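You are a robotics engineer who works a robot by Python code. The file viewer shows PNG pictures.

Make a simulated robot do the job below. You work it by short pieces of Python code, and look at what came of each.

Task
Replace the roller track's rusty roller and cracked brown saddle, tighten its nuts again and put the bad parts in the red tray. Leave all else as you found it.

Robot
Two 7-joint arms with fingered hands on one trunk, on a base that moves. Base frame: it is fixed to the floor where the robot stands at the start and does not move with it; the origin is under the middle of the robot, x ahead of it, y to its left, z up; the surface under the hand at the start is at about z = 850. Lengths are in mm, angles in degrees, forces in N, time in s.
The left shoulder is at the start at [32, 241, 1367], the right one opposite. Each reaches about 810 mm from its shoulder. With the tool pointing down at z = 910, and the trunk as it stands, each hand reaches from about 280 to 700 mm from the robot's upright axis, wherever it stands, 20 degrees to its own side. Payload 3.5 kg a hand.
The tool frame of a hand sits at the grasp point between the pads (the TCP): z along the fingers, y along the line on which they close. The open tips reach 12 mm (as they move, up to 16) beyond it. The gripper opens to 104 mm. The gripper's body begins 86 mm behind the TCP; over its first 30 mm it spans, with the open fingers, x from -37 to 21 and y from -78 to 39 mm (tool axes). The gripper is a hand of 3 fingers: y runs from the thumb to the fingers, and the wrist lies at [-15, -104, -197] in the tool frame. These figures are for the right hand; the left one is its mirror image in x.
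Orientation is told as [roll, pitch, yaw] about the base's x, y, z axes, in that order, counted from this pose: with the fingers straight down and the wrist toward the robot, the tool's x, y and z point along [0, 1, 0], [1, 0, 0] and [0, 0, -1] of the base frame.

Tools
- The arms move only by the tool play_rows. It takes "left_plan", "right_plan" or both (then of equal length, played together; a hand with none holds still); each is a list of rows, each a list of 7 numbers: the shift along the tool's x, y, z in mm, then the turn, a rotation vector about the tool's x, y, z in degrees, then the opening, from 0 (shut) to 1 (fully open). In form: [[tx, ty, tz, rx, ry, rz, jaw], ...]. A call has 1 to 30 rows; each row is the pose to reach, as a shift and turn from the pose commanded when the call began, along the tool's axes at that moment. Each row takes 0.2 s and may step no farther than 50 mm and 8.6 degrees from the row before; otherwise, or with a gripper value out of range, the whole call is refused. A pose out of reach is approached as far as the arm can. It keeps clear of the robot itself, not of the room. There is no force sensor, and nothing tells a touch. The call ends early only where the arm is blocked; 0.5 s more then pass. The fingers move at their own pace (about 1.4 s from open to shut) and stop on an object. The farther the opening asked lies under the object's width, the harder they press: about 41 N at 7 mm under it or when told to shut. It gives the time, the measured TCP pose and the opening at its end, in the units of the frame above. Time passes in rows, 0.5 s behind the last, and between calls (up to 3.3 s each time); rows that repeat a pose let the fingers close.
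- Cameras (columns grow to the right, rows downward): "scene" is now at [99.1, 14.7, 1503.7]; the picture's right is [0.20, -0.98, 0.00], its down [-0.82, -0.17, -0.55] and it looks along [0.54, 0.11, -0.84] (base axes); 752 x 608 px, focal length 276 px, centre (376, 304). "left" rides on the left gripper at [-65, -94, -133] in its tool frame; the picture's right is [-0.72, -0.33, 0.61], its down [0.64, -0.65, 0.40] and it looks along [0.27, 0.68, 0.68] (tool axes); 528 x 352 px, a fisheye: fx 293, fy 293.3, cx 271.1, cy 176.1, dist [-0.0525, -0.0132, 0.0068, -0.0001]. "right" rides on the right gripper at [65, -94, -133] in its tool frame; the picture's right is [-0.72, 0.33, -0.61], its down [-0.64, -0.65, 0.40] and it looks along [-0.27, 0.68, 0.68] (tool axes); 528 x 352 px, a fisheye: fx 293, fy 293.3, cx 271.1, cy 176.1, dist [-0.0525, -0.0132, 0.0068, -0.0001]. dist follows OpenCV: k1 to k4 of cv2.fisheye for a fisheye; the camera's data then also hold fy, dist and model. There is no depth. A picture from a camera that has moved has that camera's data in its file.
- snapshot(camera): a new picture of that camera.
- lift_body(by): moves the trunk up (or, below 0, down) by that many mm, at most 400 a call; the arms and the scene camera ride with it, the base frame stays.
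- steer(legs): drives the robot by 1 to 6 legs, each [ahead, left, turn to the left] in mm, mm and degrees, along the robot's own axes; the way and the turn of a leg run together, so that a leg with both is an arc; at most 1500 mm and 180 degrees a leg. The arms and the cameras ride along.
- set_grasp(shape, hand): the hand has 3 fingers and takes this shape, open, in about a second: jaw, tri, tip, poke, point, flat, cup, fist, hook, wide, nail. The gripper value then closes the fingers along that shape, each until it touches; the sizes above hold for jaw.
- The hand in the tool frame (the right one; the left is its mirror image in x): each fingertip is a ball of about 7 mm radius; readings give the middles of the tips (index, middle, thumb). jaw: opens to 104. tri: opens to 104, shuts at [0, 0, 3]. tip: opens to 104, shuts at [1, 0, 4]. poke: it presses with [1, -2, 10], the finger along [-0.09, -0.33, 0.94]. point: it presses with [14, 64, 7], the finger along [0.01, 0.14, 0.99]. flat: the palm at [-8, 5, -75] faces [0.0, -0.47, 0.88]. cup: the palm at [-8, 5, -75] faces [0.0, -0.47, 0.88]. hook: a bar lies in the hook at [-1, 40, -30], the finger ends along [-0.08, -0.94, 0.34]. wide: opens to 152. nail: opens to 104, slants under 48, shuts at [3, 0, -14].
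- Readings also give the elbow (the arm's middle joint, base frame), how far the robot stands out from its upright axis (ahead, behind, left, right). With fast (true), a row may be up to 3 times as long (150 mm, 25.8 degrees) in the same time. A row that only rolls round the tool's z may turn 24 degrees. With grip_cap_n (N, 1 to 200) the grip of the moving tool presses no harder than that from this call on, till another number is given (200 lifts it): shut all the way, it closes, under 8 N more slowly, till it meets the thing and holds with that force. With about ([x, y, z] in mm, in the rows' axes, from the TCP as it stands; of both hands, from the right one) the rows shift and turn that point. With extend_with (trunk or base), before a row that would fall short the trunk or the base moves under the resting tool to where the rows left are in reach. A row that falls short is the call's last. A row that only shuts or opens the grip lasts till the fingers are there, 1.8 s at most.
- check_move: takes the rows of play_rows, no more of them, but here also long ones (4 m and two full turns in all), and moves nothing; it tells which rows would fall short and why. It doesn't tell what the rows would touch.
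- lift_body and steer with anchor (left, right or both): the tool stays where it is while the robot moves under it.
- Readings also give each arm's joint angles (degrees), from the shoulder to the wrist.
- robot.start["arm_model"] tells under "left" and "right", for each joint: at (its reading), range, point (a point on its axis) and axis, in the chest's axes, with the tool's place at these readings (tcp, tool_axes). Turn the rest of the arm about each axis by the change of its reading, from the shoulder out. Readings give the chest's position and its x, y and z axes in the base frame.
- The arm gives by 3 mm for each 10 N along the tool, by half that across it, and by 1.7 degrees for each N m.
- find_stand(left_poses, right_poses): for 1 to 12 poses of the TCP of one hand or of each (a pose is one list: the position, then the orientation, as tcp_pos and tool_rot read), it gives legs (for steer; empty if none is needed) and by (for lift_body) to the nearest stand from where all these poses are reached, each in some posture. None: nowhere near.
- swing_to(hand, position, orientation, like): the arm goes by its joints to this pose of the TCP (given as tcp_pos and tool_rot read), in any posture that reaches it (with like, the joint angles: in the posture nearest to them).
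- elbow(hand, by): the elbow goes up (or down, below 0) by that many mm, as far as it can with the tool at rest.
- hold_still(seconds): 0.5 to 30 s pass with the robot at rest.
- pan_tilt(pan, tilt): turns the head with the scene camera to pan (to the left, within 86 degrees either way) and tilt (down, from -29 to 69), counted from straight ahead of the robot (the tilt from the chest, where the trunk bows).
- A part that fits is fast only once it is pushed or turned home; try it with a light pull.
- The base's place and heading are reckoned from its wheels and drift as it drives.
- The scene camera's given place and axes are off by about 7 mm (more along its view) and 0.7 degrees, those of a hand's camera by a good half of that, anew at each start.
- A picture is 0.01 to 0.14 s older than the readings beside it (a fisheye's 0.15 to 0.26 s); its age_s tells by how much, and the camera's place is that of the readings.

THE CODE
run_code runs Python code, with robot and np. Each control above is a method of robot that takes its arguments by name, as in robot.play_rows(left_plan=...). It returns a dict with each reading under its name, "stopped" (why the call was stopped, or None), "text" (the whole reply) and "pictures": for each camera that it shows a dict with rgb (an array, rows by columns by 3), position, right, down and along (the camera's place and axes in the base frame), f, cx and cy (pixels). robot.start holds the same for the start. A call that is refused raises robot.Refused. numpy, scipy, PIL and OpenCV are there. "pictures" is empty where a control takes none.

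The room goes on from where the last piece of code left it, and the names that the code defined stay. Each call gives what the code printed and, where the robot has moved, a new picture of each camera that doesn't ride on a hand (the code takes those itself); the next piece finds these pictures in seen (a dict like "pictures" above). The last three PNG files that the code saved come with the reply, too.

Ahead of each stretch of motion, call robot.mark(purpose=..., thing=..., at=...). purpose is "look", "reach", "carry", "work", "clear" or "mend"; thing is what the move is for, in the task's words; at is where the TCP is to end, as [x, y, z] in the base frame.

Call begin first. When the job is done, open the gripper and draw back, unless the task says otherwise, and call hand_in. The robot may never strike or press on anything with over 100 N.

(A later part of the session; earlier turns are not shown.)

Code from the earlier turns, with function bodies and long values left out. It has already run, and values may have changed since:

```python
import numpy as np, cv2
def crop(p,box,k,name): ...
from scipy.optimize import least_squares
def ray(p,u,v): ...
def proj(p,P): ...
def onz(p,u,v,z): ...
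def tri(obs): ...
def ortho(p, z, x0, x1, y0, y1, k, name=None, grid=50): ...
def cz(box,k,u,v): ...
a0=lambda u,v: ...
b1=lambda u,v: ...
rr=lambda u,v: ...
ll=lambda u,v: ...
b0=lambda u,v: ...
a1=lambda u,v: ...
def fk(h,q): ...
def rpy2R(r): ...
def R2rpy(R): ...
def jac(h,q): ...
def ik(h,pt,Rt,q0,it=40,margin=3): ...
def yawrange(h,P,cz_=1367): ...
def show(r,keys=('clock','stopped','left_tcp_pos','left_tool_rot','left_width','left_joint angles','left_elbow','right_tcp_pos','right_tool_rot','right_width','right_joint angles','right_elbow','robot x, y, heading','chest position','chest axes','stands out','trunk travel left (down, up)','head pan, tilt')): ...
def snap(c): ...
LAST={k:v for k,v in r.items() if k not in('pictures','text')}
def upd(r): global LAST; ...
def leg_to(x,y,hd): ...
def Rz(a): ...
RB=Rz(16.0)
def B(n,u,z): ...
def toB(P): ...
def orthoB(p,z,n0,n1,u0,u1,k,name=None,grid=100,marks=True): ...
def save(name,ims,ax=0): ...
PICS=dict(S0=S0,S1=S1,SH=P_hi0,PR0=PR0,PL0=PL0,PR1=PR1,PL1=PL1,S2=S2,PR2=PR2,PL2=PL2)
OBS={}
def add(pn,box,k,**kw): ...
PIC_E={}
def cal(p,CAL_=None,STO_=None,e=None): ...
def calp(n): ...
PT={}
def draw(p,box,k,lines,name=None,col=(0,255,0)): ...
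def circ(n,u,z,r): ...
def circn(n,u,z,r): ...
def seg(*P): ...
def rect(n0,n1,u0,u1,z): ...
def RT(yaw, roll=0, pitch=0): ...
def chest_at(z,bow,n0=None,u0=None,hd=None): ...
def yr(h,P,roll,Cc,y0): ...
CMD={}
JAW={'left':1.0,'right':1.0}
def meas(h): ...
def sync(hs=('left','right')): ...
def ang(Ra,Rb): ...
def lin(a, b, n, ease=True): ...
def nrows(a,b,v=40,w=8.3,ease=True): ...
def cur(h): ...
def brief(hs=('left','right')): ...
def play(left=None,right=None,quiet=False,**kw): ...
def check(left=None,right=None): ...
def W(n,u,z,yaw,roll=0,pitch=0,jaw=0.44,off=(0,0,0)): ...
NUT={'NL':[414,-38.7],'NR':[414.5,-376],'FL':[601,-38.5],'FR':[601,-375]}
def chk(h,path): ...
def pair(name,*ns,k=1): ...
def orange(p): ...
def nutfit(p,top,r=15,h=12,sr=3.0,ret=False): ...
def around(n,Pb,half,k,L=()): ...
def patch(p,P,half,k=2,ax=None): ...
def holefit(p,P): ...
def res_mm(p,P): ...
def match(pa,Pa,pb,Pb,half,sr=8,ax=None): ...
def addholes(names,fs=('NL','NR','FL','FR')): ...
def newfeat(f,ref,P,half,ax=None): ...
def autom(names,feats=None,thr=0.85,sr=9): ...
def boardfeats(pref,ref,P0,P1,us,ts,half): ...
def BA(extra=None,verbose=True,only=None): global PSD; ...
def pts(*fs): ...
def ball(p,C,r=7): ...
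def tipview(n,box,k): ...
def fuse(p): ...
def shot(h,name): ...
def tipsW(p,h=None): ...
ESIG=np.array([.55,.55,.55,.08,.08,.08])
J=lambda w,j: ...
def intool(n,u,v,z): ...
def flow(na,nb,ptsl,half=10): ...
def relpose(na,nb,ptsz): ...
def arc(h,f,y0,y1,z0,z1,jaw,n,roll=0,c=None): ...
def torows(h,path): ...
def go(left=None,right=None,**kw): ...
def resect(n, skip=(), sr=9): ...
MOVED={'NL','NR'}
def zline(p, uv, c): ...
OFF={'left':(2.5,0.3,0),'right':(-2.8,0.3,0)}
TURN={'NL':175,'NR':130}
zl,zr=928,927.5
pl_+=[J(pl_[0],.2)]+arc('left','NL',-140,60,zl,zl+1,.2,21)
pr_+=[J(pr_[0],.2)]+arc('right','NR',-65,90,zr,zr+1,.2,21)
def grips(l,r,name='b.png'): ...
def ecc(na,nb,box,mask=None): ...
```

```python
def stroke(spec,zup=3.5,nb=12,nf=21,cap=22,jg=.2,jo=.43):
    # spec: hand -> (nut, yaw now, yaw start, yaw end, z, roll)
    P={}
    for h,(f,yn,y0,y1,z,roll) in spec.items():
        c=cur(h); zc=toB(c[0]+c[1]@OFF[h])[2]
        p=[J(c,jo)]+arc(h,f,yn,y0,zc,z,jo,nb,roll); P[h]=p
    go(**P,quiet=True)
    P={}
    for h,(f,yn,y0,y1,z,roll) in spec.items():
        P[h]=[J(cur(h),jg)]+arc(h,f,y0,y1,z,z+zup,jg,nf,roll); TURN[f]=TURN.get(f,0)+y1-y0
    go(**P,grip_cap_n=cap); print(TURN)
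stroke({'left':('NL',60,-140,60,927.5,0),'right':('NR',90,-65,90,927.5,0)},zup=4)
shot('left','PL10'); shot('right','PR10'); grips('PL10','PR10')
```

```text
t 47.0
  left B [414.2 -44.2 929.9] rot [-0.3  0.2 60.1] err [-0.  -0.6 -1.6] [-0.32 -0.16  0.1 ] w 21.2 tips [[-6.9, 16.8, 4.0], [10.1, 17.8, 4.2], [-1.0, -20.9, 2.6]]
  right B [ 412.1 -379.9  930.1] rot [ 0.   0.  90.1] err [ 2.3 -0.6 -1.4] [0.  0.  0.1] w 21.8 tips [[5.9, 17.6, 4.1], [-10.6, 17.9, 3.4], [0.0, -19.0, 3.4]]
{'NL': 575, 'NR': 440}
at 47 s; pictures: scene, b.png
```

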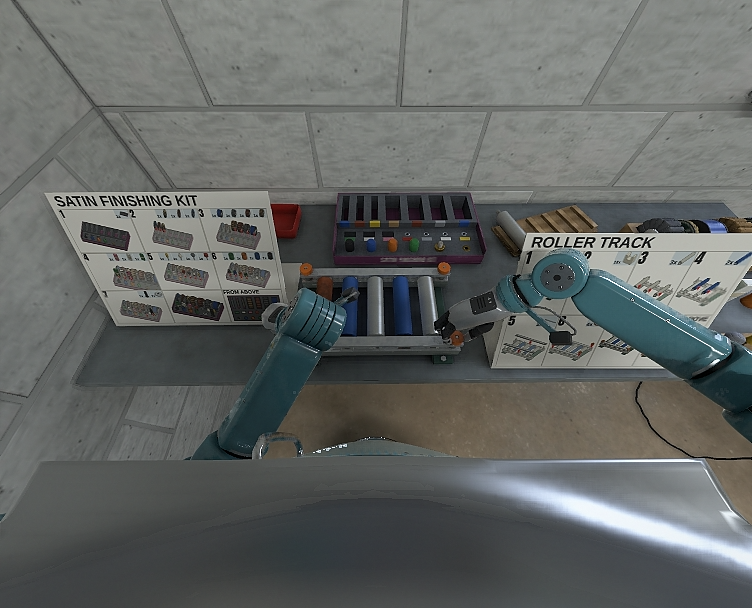

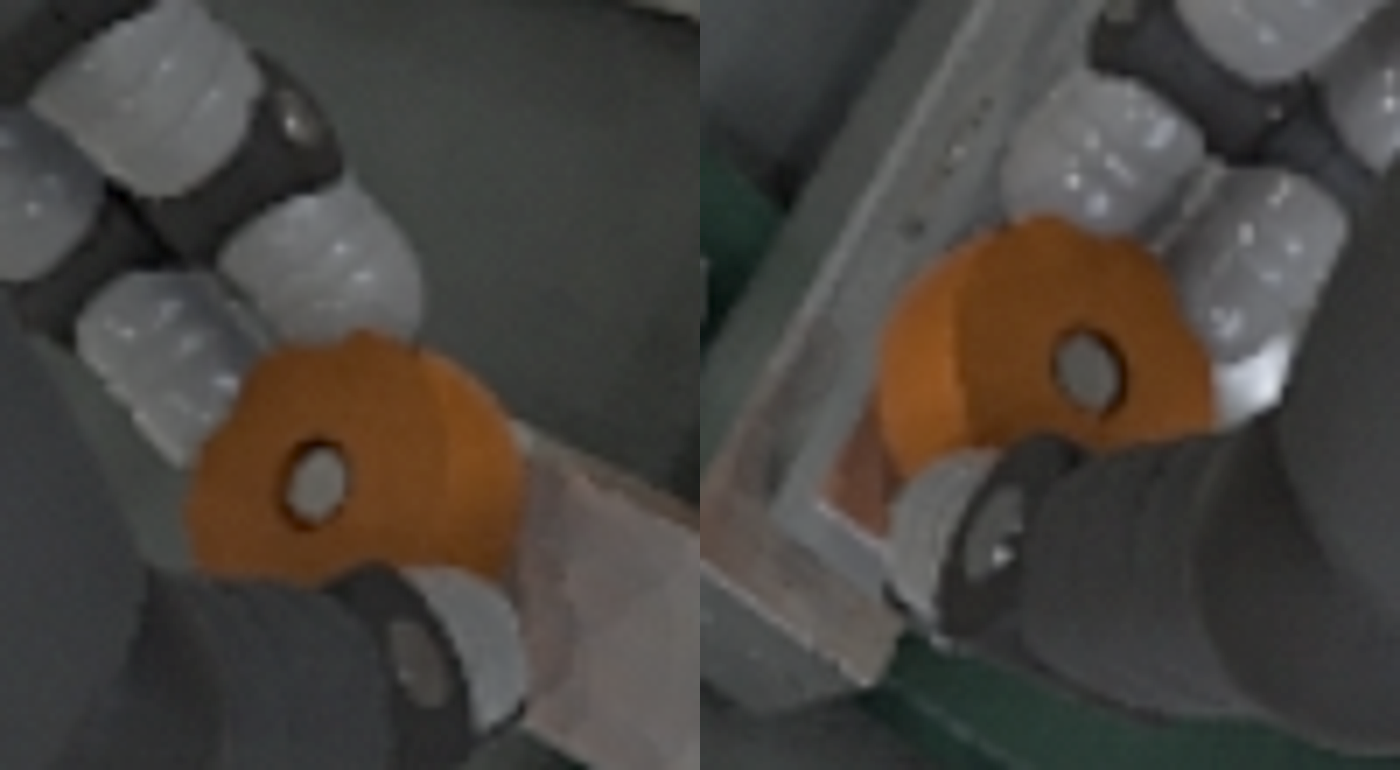

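```python
stroke({'left':('NL',60,-140,60,928,0),'right':('NR',90,-70,90,928,0)},zup=4)
shot('left','PL11'); shot('right','PR11'); grips('PL11','PR11')
```

```text
t 59.0
  left B [414.8 -43.5 928.9] rot [-0.2  0.3 60.3] err [ 0.6  0.1 -3.1] [-0.36 -0.02  0.3 ] w 23.1 tips [[-7.1, 15.3, 3.0], [11.1, 18.1, 4.0], [-0.9, -19.0, 2.7]]
  right B [ 409.7 -379.7  932. ] rot [-0.4  0.2 90.1] err [-0.2 -0.4  0. ] [-0.2 -0.4  0.1] w 21.2 tips [[5.8, 17.8, 4.0], [-11.1, 18.0, 4.1], [1.7, -20.0, 2.7]]
{'NL': 775, 'NR': 600}
at 59 s; pictures: scene, b.png
```

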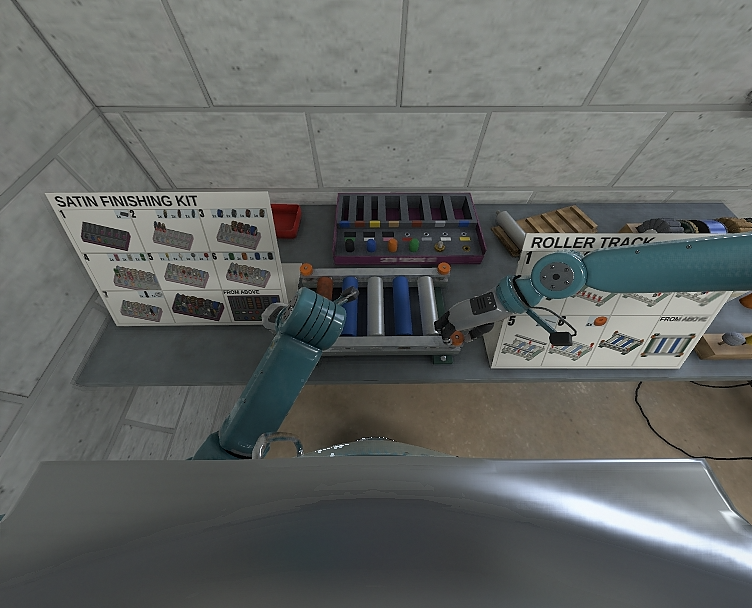

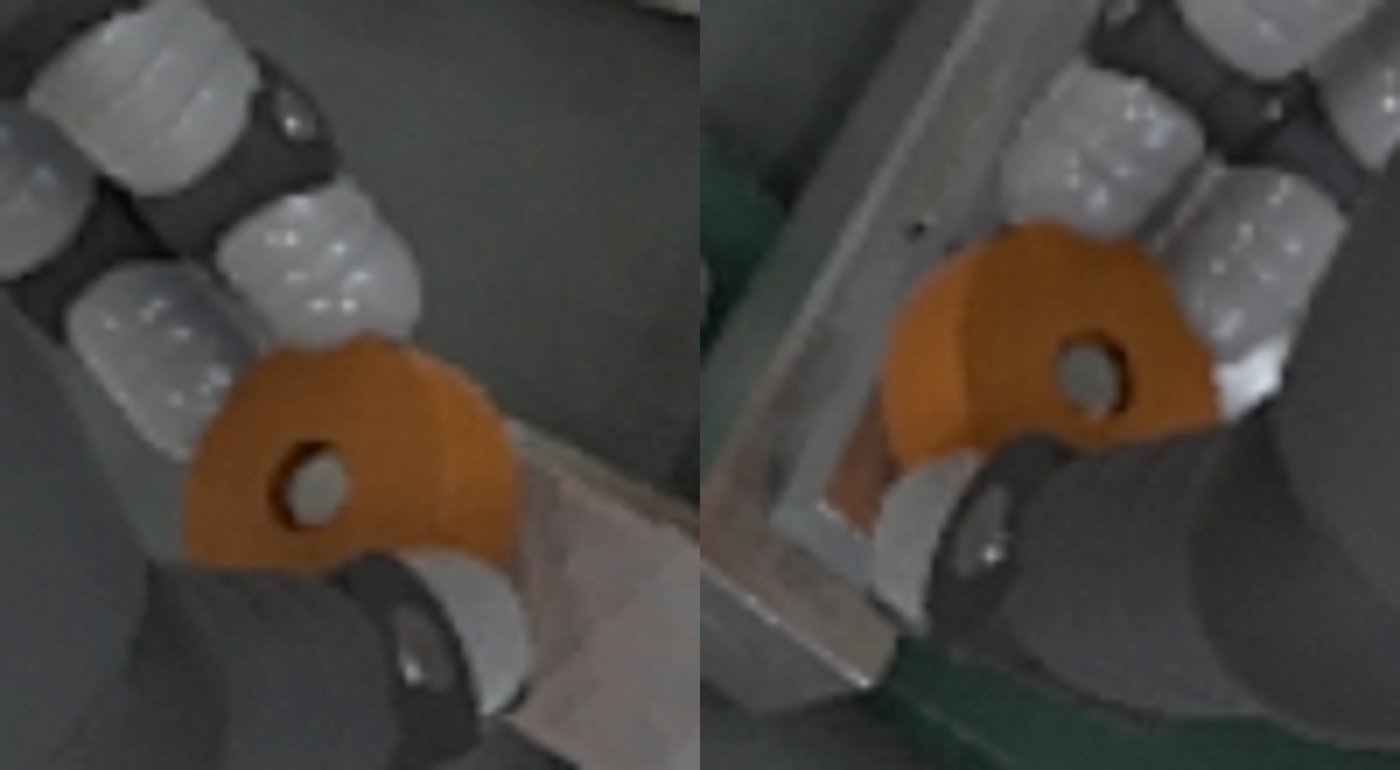

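```python
print(LAST['right_joint angles'],toB(LAST['right_elbow']),LAST['chest position'])
stroke({'left':('NL',60,-140,60,928.5,0),'right':('NR',90,-65,90,928.5,0)},zup=4)
print(LAST['right_joint angles'],toB(LAST['right_elbow']))
shot('left','PL12'); shot('right','PR12'); grips('PL12','PR12')
```

```text
[90.4, 51.6, -127.2, 109.9, 110.3, -24.9, -56.3] [ 305.33255251 -669.70426486 1297.5       ] [134.3, -175.4, 1327.1]
t 69.5
  left B [413.2 -43.8 931.1] rot [ 0.   0.4 60. ] err [-1.  -0.2 -1.4] [-0.35  0.2   0.  ] w 21.5 tips [[-6.1, 16.0, 3.6], [11.2, 17.0, 4.7], [-2.3, -19.8, 3.1]]
  right B [ 410.7 -380.3  930.7] rot [-0.2  0.3 89.9] err [ 0.8 -1.  -1.8] [-0.3 -0.2 -0.1] w 21.5 tips [[6.3, 18.3, 3.8], [-11.8, 18.8, 3.3], [-0.6, -19.5, 3.0]]
{'NL': 975, 'NR': 755}
[90.6, 51.9, -127.0, 110.1, 110.2, -25.3, -56.0] [ 302.10318002 -671.1709459  1299.3       ]
at 69 s; pictures: scene, b.png
```

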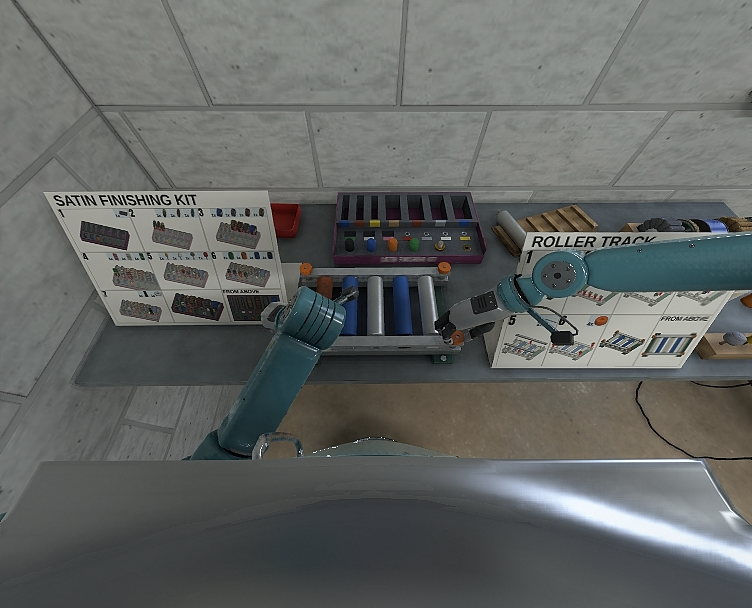

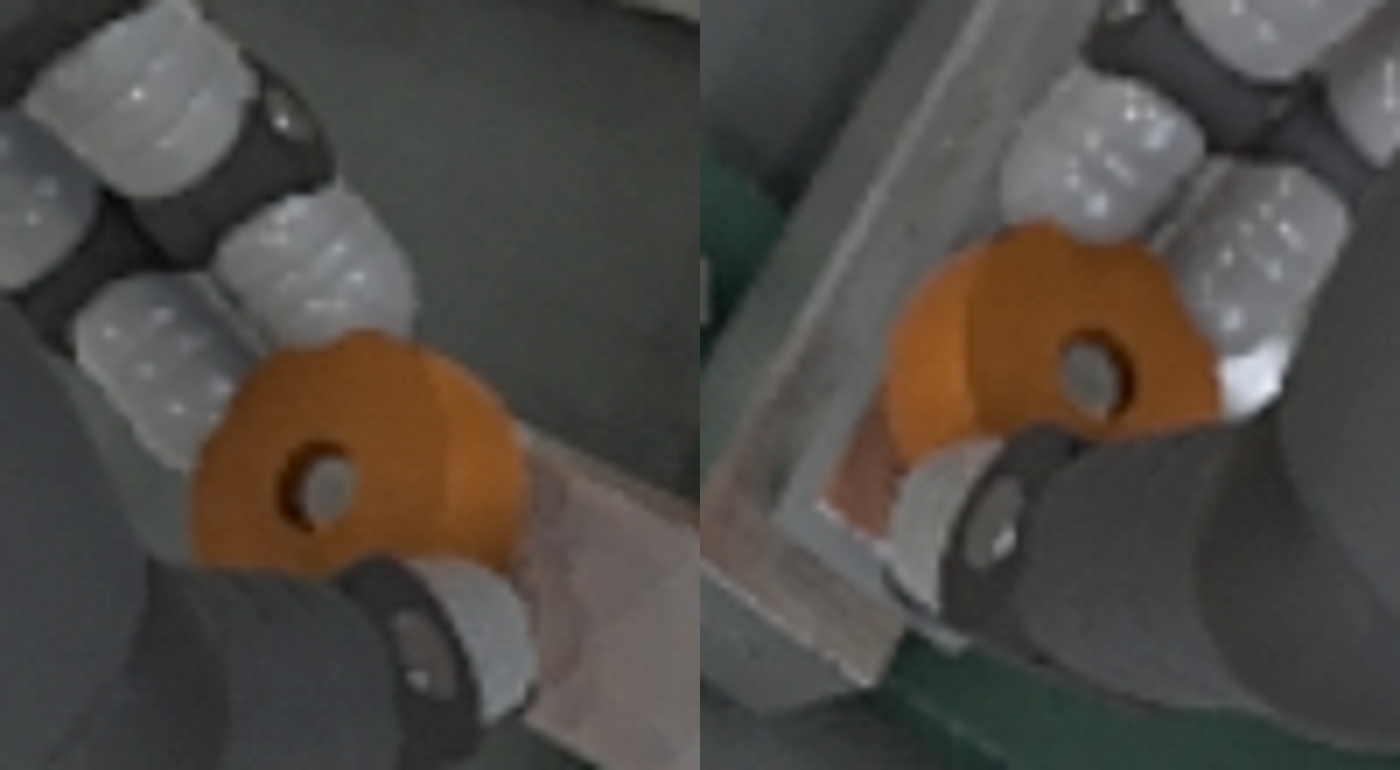

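```python
shot('scene','S12')
for n in ('S4','S8','S12'): print(n,toB(PICS[n]['position']).round(1),PICS[n]['along'],PICS[n]['state']['robot x, y, heading'],PICS[n]['state']['chest position'],PICS[n]['state']['head pan, tilt'])
def freepose(n,sr=12):
    autom([n],sr=sr); addholes([n],[f for f in ('NL','NR','FL','FR') if f not in MOVED])
    ob=[(f,o[0]) for (m,f),o in OBS.items() if m==n and f in PT]
    P=np.array([PT[f] for f,_ in ob]); uv=np.array([o for _,o in ob])
    s=least_squares(lambda e:np.r_[((proj(cal(PICS[n],e=e),P)-uv)/.3).ravel(),e/[20,20,20,2,2,2]],np.zeros(6),loss='soft_l1',f_scale=2)
    q=cal(PICS[n],e=s.x); q0=cal(PICS[n]); print(n,len(ob),'shift B',toB(q['position']-q0['position']).round(1),'rot',s.x[3:].round(2),'res',np.abs(s.fun[:-6]*.3).max().round(2)); return s.x
for n in ('S4','S8','S12'): freepose(n)
```

```text
S4 [ 168.8 -206.9 1462. ] [ 0.5105  0.1446 -0.8476] [114.9, -182.1, 15.7] [133.9, -176.5, 1328.6] [0.1, 57.9]
S8 [ 169.  -206.9 1460.5] [ 0.5106  0.1446 -0.8475] [114.9, -182.1, 15.7] [135.4, -176.0, 1327.0] [0.1, 57.9]
S12 [ 170.1 -206.9 1459.8] [ 0.51    0.1445 -0.8479] [114.9, -182.1, 15.7] [135.5, -175.2, 1326.1] [0.1, 58.0]
S4 16 shift B [-0.8  0.7 -0.9] rot [ 0.09  0.04 -0.01] res 0.99
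S8 15 shift B [ 0.3 -0.7 -0.2] rot [-0.03 -0.04 -0.01] res 0.22
S12 11 shift B [ 0.7  0.5 -2.1] rot [-0.02  0.04 -0.01] res 0.14
at 69 s; pictures: none, as the robot has not moved
```

```python
stroke({'left':('NL',60,-140,60,929,0),'right':('NR',90,-65,90,929,0)},zup=4)
shot('left','PL13'); shot('right','PR13'); grips('PL13','PR13')
```

```text
t 79.5
  left B [413.2 -43.5 930.9] rot [ 0.  -0.1 60.1] err [-1.   0.1 -2.1] [ 0.09 -0.05  0.1 ] w 23.0 tips [[-5.9, 18.1, 3.8], [11.1, 18.1, 4.5], [0.3, -18.7, 3.3]]
  right B [ 410.1 -379.7  931.2] rot [-0.3  0.1 90.1] err [ 0.3 -0.3 -1.8] [-0.1 -0.3  0.1] w 22.6 tips [[7.2, 17.7, 3.4], [-10.9, 18.1, 4.3], [1.0, -17.5, 2.5]]
{'NL': 1175, 'NR': 910}
at 79 s; pictures: scene, b.png
```

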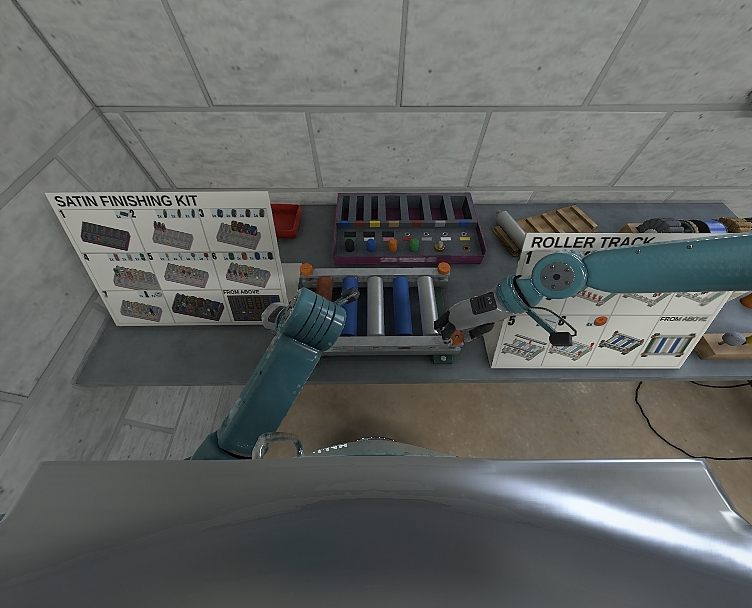

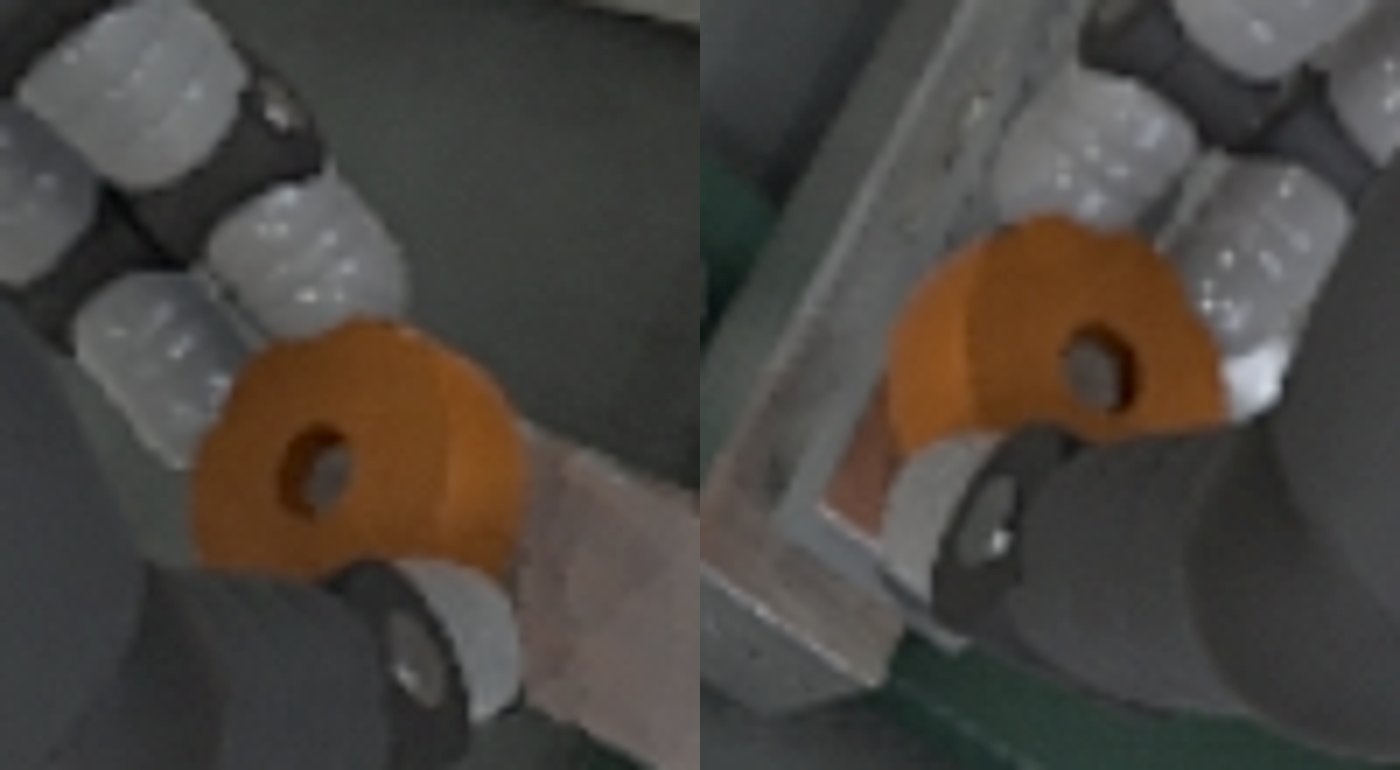

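```python
BALL={'right':np.array([13.9,63.0,0.1]),'left':np.array([-13.9,63.0,0.1])}
def WB(h,n,u,z,yaw,pitch=-8,jaw=1.0): return W(n,u,z,yaw,0,pitch,jaw,BALL[h])
def startdir(yaw): return np.array([np.cos(np.radians(yaw)),np.sin(np.radians(yaw))])
# hover: fingertip outside the nut on its far side from the wrist
YW={'left':-45,'right':45}
def hov(h,f,z,r=30,jaw=1.0):
    c=np.array(NUT[f])+r*startdir(YW[h]); return WB(h,*c,z,YW[h],jaw=jaw)
P={}
for h,f in (('left','NL'),('right','NR')):
    c=J(cur(h),.45); up=(c[0]+[0,0,22],c[1],.45); t=hov(h,f,975,jaw=.45)
    P[h]=[c]+lin(c,up,2)+lin(up,t,15)
    print(h,toB(t[0]))
robot.mark(purpose='reach',thing='near nuts: fingertip to the rim',at=P['right'][-1][0].round().tolist())
go(**P,grip_cap_n=200)
for h in ('left','right'):
    r=upd(robot.set_grasp(shape='point',hand=h)); JAW[h]=1.0
brief(); print(LAST['left_joint angles'],LAST['right_joint angles'],toB(LAST['left_elbow']),toB(LAST['right_elbow']))
shot('left','PL14'); shot('right','PR14'); shot('scene','S14'); pair('a.png','PL14','PR14',k=1.5)
```

```text
left [399.10835153  -9.37620742 983.86693217]
right [ 399.61600987 -411.7409119   983.86693217]
CHECK left hand would fall short: row 3 (row 3: the arm would meet the robot's body; short by 4.0 mm and 0.0 degrees; another posture of the arm reaches the last pose; with extend_with the robot looks for a place from which the rows are in reach)
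left fingertips at the last pose, as now bent (base frame): [[398.0, 87.0, 978.0], [406.0, 102.0, 977.0], [369.0, 110.0, 983.0]]
right fingertips at the last pose, as now bent (base frame): [[500.0, -268.0, 977.0], [515.0, -276.0, 977.0], [488.0, -302.0, 984.0]]
Traceback (most recent call last):
  File "code39", line 15, in <module>
    go(**P,grip_cap_n=200)
    ~~^^^^^^^^^^^^^^^^^^^^
  File "code30", line 16, in go
    if not t.startswith('every'): print('CHECK',t); raise RuntimeError('check')
                                                    ^^^^^^^^^^^^^^^^^^^^^^^^^^^
RuntimeError: check
at 79 s; pictures: scene
```

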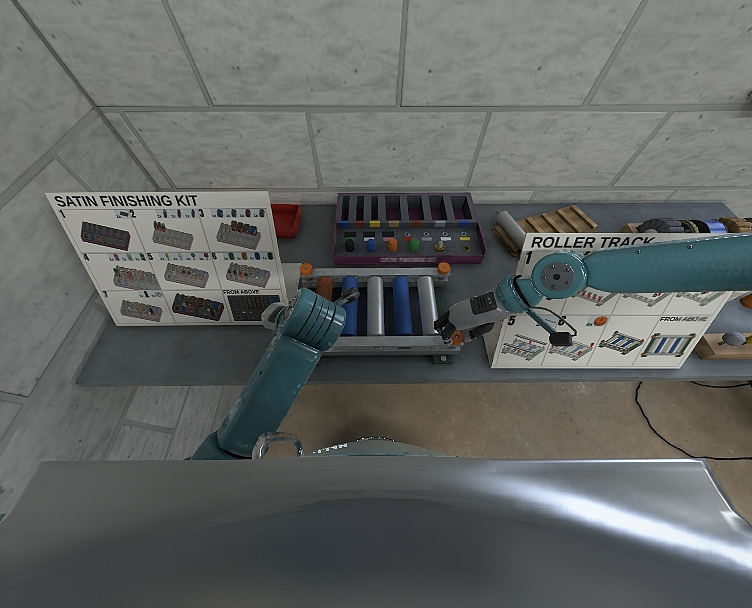

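```python
P={}
for h,f,ym in (('left','NL',44),('right','NR',80)):
    c=J(cur(h),.45); up=W(*NUT[f],955,ym,jaw=.45,off=OFF[h]); t=hov(h,f,975,jaw=.45)
    P[h]=[c]+lin(c,up,3)+lin(up,t,12,ease=False)
go(**P,grip_cap_n=200)
for h in ('left','right'):
    r=upd(robot.set_grasp(shape='point',hand=h)); JAW[h]=1.0
brief(); print(LAST['left_joint angles'],LAST['right_joint angles'],toB(LAST['left_elbow']),toB(LAST['right_elbow']))
shot('left','PL14'); shot('right','PR14'); shot('scene','S14'); pair('a.png','PL14','PR14',k=1.5)
```

```text
t 84.3
  left B [398.7  -8.8 984.4] rot [ -0.1   7.9 -45.1] err [-0.4  0.5  0.5] [-0.14 -0.   -0.09] w 44.1 tips [[-6.4, 30.1, 3.8], [10.8, 32.3, 4.3], [0.0, -30.9, 2.8]]
  right B [ 400.2 -413.   983.7] rot [-0.2  8.2 45.1] err [ 0.5 -1.3 -0.2] [-0.28  0.    0.13] w 45.9 tips [[6.0, 30.7, 4.4], [-11.0, 29.7, 3.7], [-0.1, -31.3, 2.5]]
  left B [398.3  -9.  984.2] rot [ -0.2   7.7 -45. ] err [-0.8  0.3  0.3] [-0.35 -0.07  0.03] w 0.1 tips [[-13.5, 62.3, 0.0], [9.9, -7.3, -56.9], [-17.7, 29.6, -26.6]]
  right B [ 399.8 -412.1  982.7] rot [-0.2  8.1 45.2] err [ 0.2 -0.3 -1.2] [-0.21 -0.07  0.23] w 0.0 tips [[14.0, 64.9, -1.2], [-10.2, -7.6, -51.7], [18.5, 33.1, -27.2]]
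[10.4, 43.1, -22.1, 132.5, 46.7, -83.8, 1.4] [87.9, 65.3, -115.2, 131.9, 50.0, -44.7, 35.3] [ 158.41806666  230.66982064 1103.        ] [ 246.44783193 -711.07611135 1299.6       ]
at 87 s; pictures: scene, a.png
```

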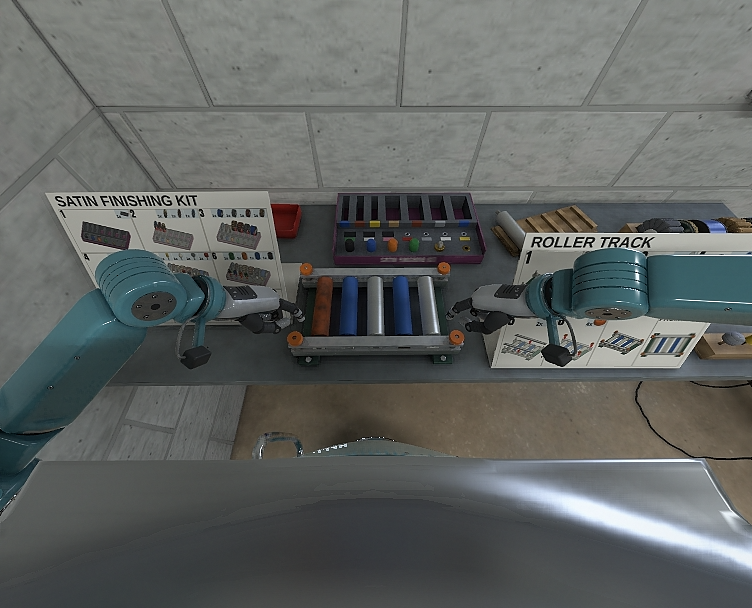

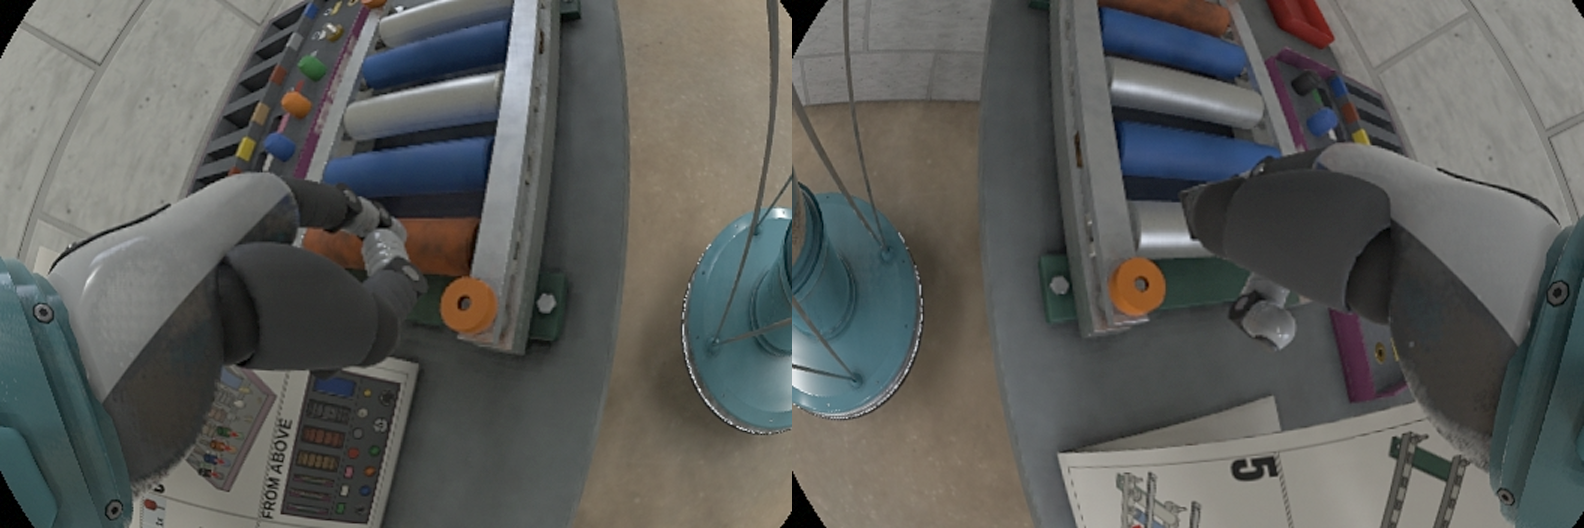

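```python
shot('left','PL14'); shot('right','PR14'); pair('a.png','PL14','PR14',k=1.5)
for n in ('PL14','PR14','S14'): resect(n)
def nutz(n,f,z0):
    p=calp(n); c=toB(PT[f]); P=B(c[0],c[1],z0); out=[]
    uv=holefit(p,P)
    if uv is not None: out.append(('hole',*map(float,zline(p,uv,c))))
    o=nutfit(p,P,14.6,14)
    if o: out.append(('outline',*map(float,zline(p,o[0],c)),round(o[2],2),o[3]))
    return out
for n,f,z in (('PL14','NL',931),('PR14','NR',931),('S14','NL',931),('S14','NR',931),('S14','FL',927),('S14','FR',927)): print(n,f,nutz(n,f,z))
save('b.png',[tipview('PL14',(200,110,340,240),5),tipview('PR14',(200,110,340,240),5)],1)
```

```text
PL14 ['kp', 'bL'] [ 0.55  0.36 -0.29 -0.11  0.01 -0.1 ] res 0.4
PR14 ['kgr', 'bR'] [-0.06 -0.09 -0.02 -0.04  0.02  0.08] res 0.3
S14 ['ky', 'kw', 'kg', 'kp', 'kw2', 'bL', 'bR', 'lb01', 'lb02', 'lb12', 'rb20', 'FL', 'FR'] [ 0.01 -0.05  0.39 -0.01 -0.    0.  ] res 0.17
PL14 NL [('hole', 930.84, 0.22), ('outline', 931.81, 0.3, np.float64(-0.59), 48)]
PR14 NR [('hole', 931.34, 0.03), ('outline', 932.76, -0.01, np.float64(-0.57), 48)]
S14 NL [('hole', 930.66, -0.24), ('outline', 932.26, -0.15, np.float64(-0.18), 48)]
S14 NR [('hole', 930.69, 0.13), ('outline', 933.35, -0.21, np.float64(-0.45), 48)]
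S14 FL [('hole', 927.09, -0.19), ('outline', 929.26, 0.2, np.float64(-0.4), 48)]
S14 FR [('hole', 927.02, -0.15), ('outline', 930.1, -0.27, np.float64(-0.46), 48)]
at 87 s; pictures: a.png, b.png
```

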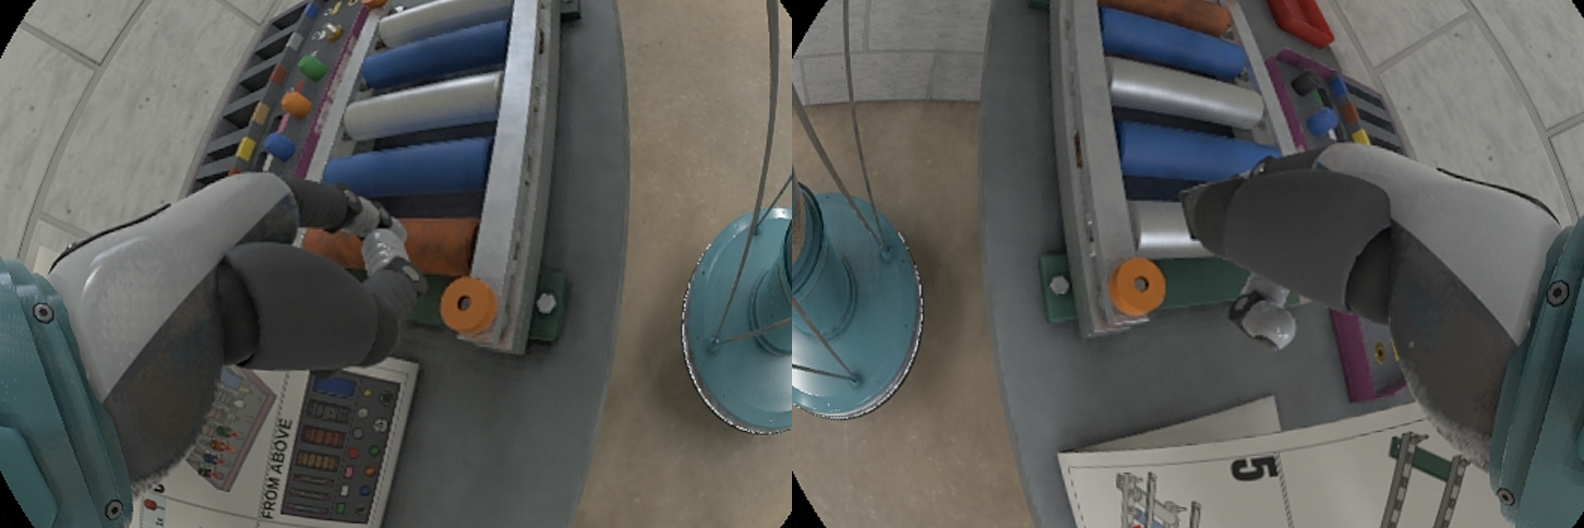

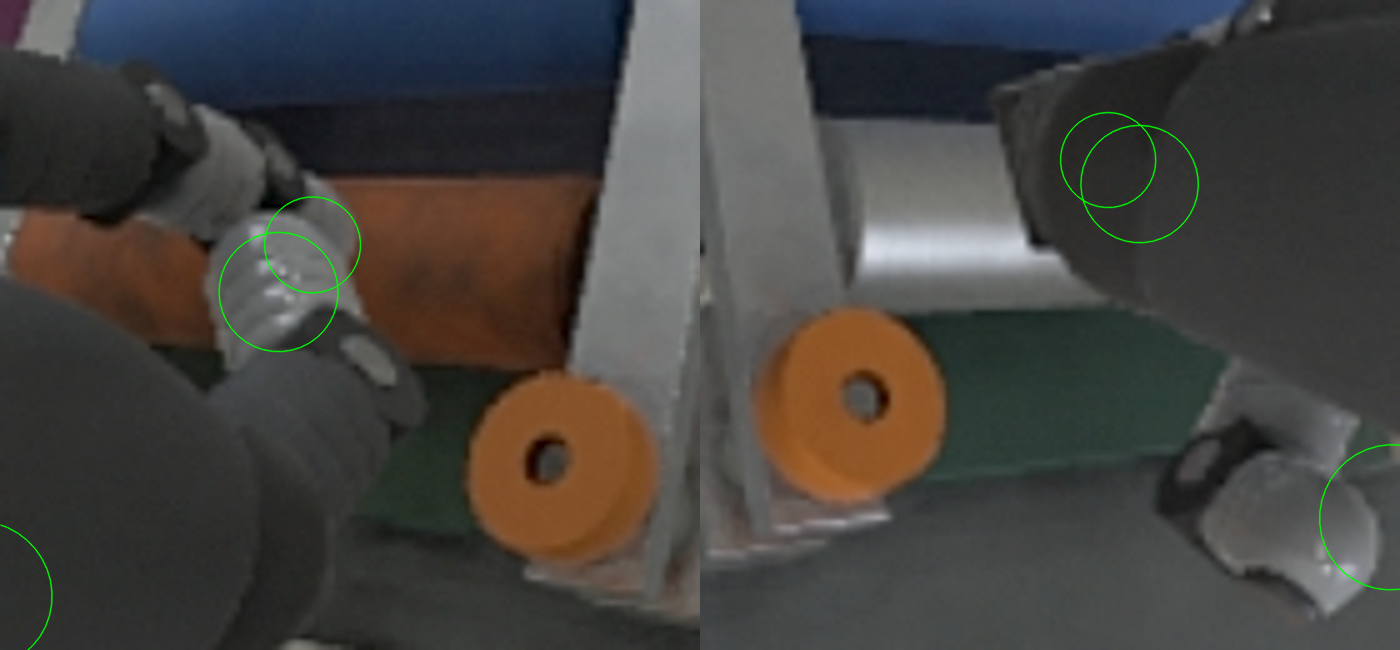

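```python
a=hov('left','NL',926.5,27); b=hov('right','NR',926.5,27)
go(lin(cur('left'),a,5),lin(cur('right'),b,5))
shot('left','PL15'); shot('right','PR15'); shot('scene','S15')
save('b.png',[tipview('PL15',(200,110,340,240),5),tipview('PR15',(200,110,340,240),5)],1)
S=calp('S15'); L=[ball(S,np.array(LAST[h+'_tcp_pos'])+meas(h)[1]@BALL[h]) for h in ('left','right')]
save('a.png',[draw(S,(240,290,340,370),7,L),draw(S,(420,290,520,370),7,L)],1)
```

```text
t 88.9
  left B [395.9  -7.9 935.1] rot [ -0.    7.9 -45. ] err [-1.  -0.7 -0.3] [-0.07 -0.07 -0.  ] w 0.1 tips [[-13.5, 62.3, 0.0], [9.9, -7.3, -56.9], [-17.7, 29.6, -26.6]]
  right B [ 397.6 -413.4  935.5] rot [-0.2  8.1 45.2] err [0.1 0.5 0.1] [-0.21 -0.07  0.23] w 95.9 tips [[14.3, 63.2, 0.5], [-9.6, -7.6, -57.2], [17.3, 31.5, -27.5]]
at 89 s; pictures: scene, b.png, a.png
```

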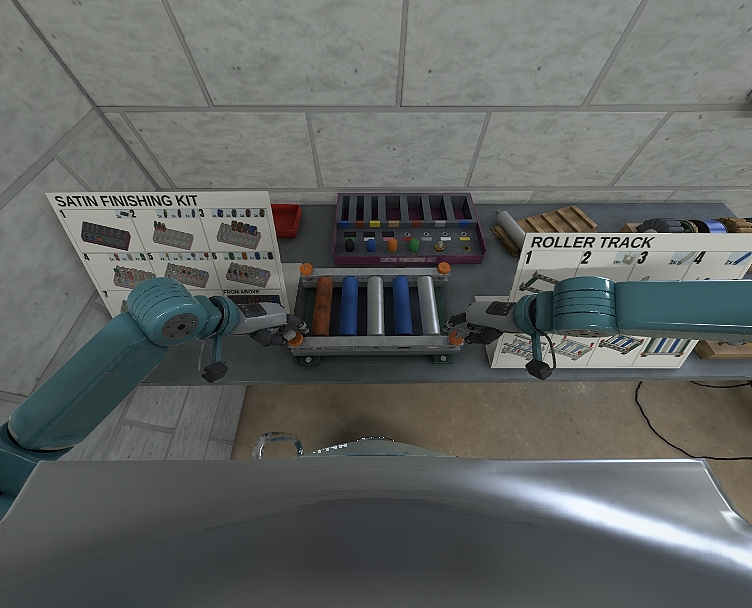

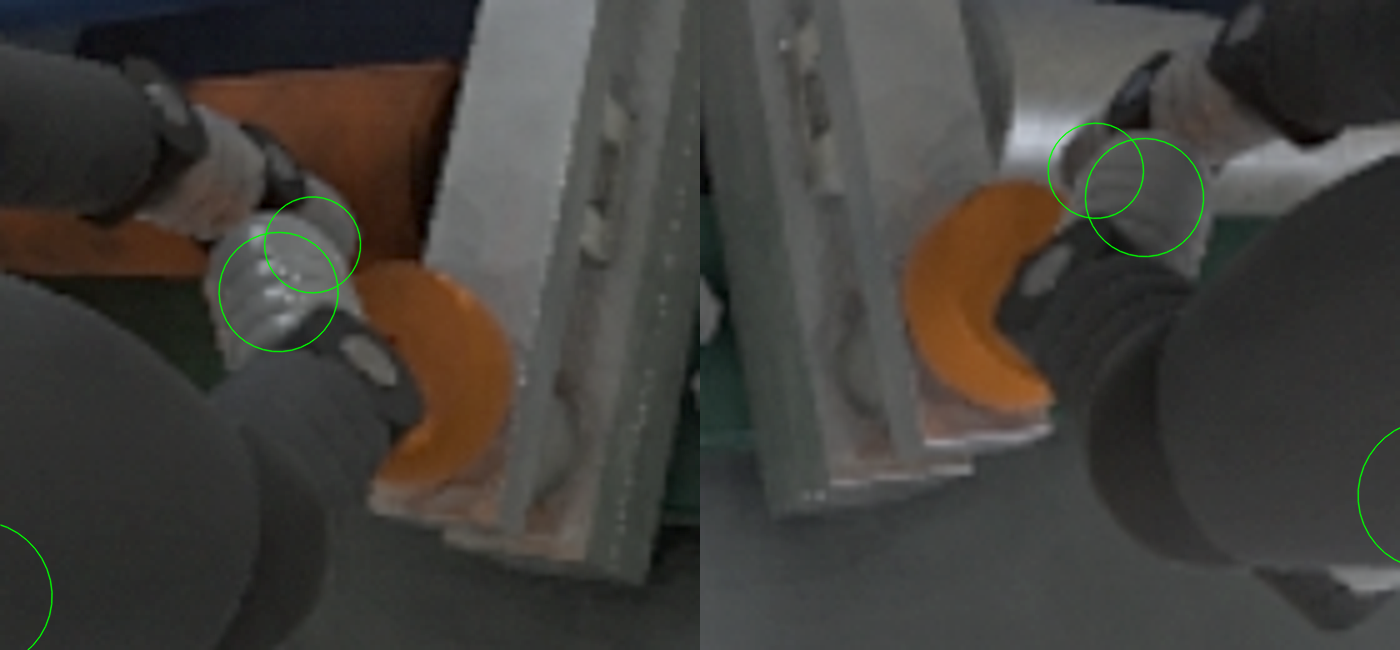

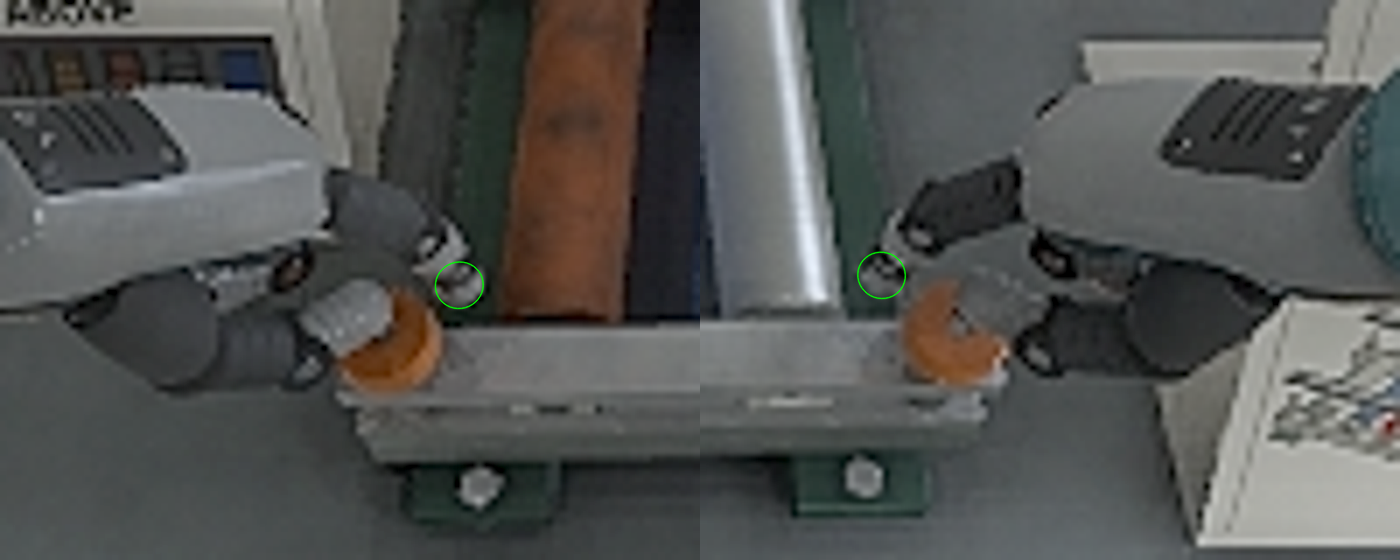

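```python
TH_={'left':-45.,'right':45.}
def orbit(h,f,dth,z0,z1,n,r=19.5,pitch=-8):
    out=[]; t0=TH_[h]
    for i in range(0,n+1):
        t=i/n; a=1.5/n; s=(t*t/(2*a) if t<a else (t-a/2 if t<1-a else 1-a-(1-t)**2/(2*a)))/(1-a)
        th=np.radians(t0+dth*s); rr_=r+(1.0 if i in(0,n) else 0)
        out.append(WB(h,NUT[f][0]+rr_*np.cos(th),NUT[f][1]+rr_*np.sin(th),z0+(z1-z0)*s,YW[h],pitch))
    return out
pl_=orbit('left','NL',855,926.5,930,38); pr_=orbit('right','NR',945,926.5,930,38)
robot.mark(purpose='work',thing='near nuts: spin them up the studs',at=pr_[-1][0].round().tolist())
go(pl_,pr_); TH_['left']+=855; TH_['right']+=945
shot('left','PL16'); shot('right','PR16'); shot('scene','S16'); resect('S16')
for n,f,z in (('S16','NL',935),('S16','NR',935),('PL16','NL',935),('PR16','NR',935)): print(n,f,nutz(n,f,z))
save('b.png',[tipview('PL16',(200,110,340,240),5),tipview('PR16',(200,110,340,240),5)],1)
S=calp('S16'); save('a.png',[draw(S,(240,290,340,370),7,[]),draw(S,(420,290,520,370),7,[])],1)
```

```text
t 97.7
  left B [378.   32.2 938.5] rot [  0.    7.8 -44.6] err [ 0.1 -0.1 -0.4] [-0.14 -0.14  0.4 ] w 95.8 tips [[-12.3, 61.6, 0.9], [9.9, -7.3, -56.9], [-17.7, 29.6, -26.6]]
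  right B [ 379.4 -453.4  939.9] rot [-0.2  8.  45.1] err [1. 0. 1.] [-0.14 -0.14  0.13] w 0.2 tips [[14.1, 62.4, -0.8], [-9.6, -7.6, -57.2], [17.3, 31.5, -27.5]]
S16 ['ky', 'kw', 'kg', 'kp', 'bL', 'bR', 'lb01', 'lb02', 'lb12', 'rb01', 'rb02', 'rb12', 'rb22', 'FL', 'FR'] [-0.06 -0.05  0.27 -0.02  0.    0.  ] res 0.23
S16 NL [('hole', 931.52, -0.17), ('outline', 932.93, -0.31, np.float64(-0.23), 48)]
S16 NR [('hole', 931.84, -0.01), ('outline', 932.8, 0.06, np.float64(-0.3), 48)]
PL16 NL [('hole', 931.27, -0.8), ('outline', 932.77, -1.08, np.float64(-1.24), 35)]
PR16 NR [('outline', 934.54, 0.64, np.float64(-1.34), 42)]
at 98 s; pictures: scene, b.png, a.png
```

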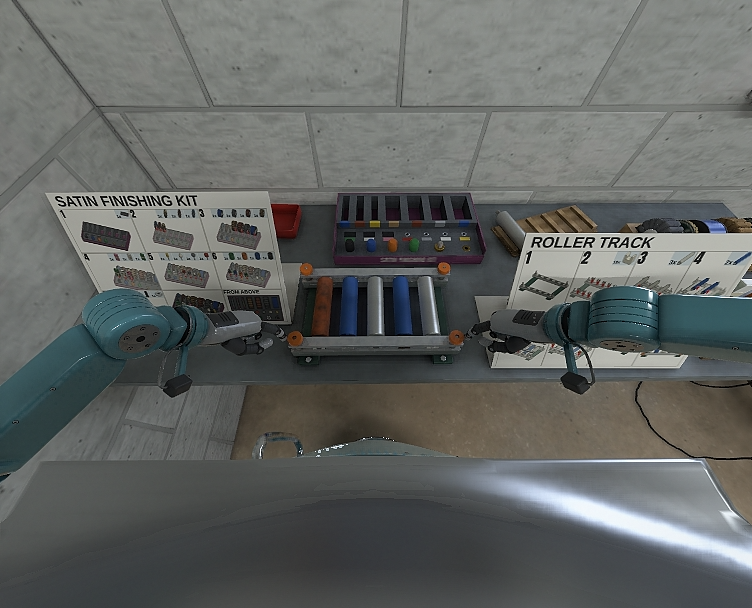

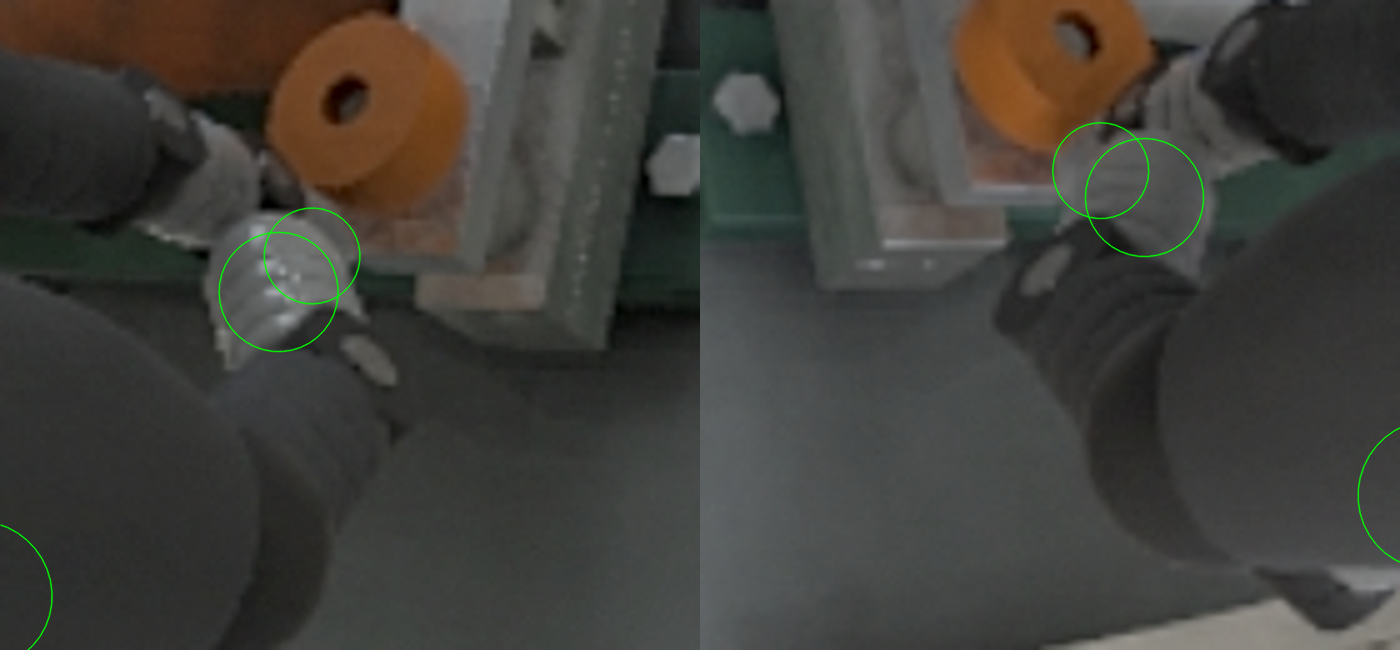

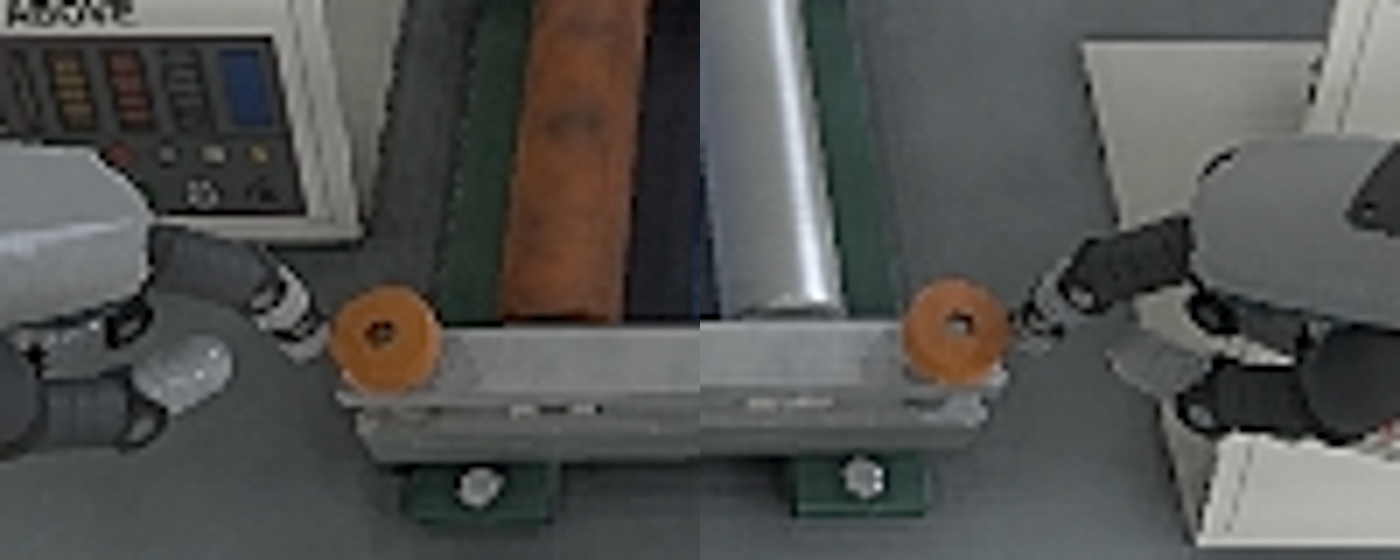

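```python
for nm,bx,m in (('NL',(286,330,303,349),'o'),('bL',(297,353,321,368),None),('NR',(449,328,465,348),'o'),('bR',(432,352,455,366),None),('FL',(298,262,314,278),'o'),('FR',(436,260,452,277),'o')):
    print(nm,ecc('S14','S16',bx,m))
def hv(n,f,z,half=16,k=12):
    c=toB(PT[f]); return around(n,[c[0],c[1],z],half,k)
save('a.png',[np.concatenate([hv('PL14','NL',931),hv('PL16','NL',931),hv('S14','NL',931,8,24),hv('S16','NL',931,8,24)],1),np.concatenate([hv('PR14','NR',931),hv('PR16','NR',931),hv('S14','NR',931,8,24),hv('S16','NR',931,8,24)],1)])
```

```text
NL (array([ 0.09, -0.05]), 0.995)
bL (array([0.01, 0.06]), 0.965)
NR (array([-0.23,  0.2 ]), 0.984)
bR (array([0.1 , 0.07]), 0.955)
FL (array([0.1 , 0.14]), 0.999)
FR (array([-0.02,  0.11]), 0.997)
at 98 s; pictures: a.png
```

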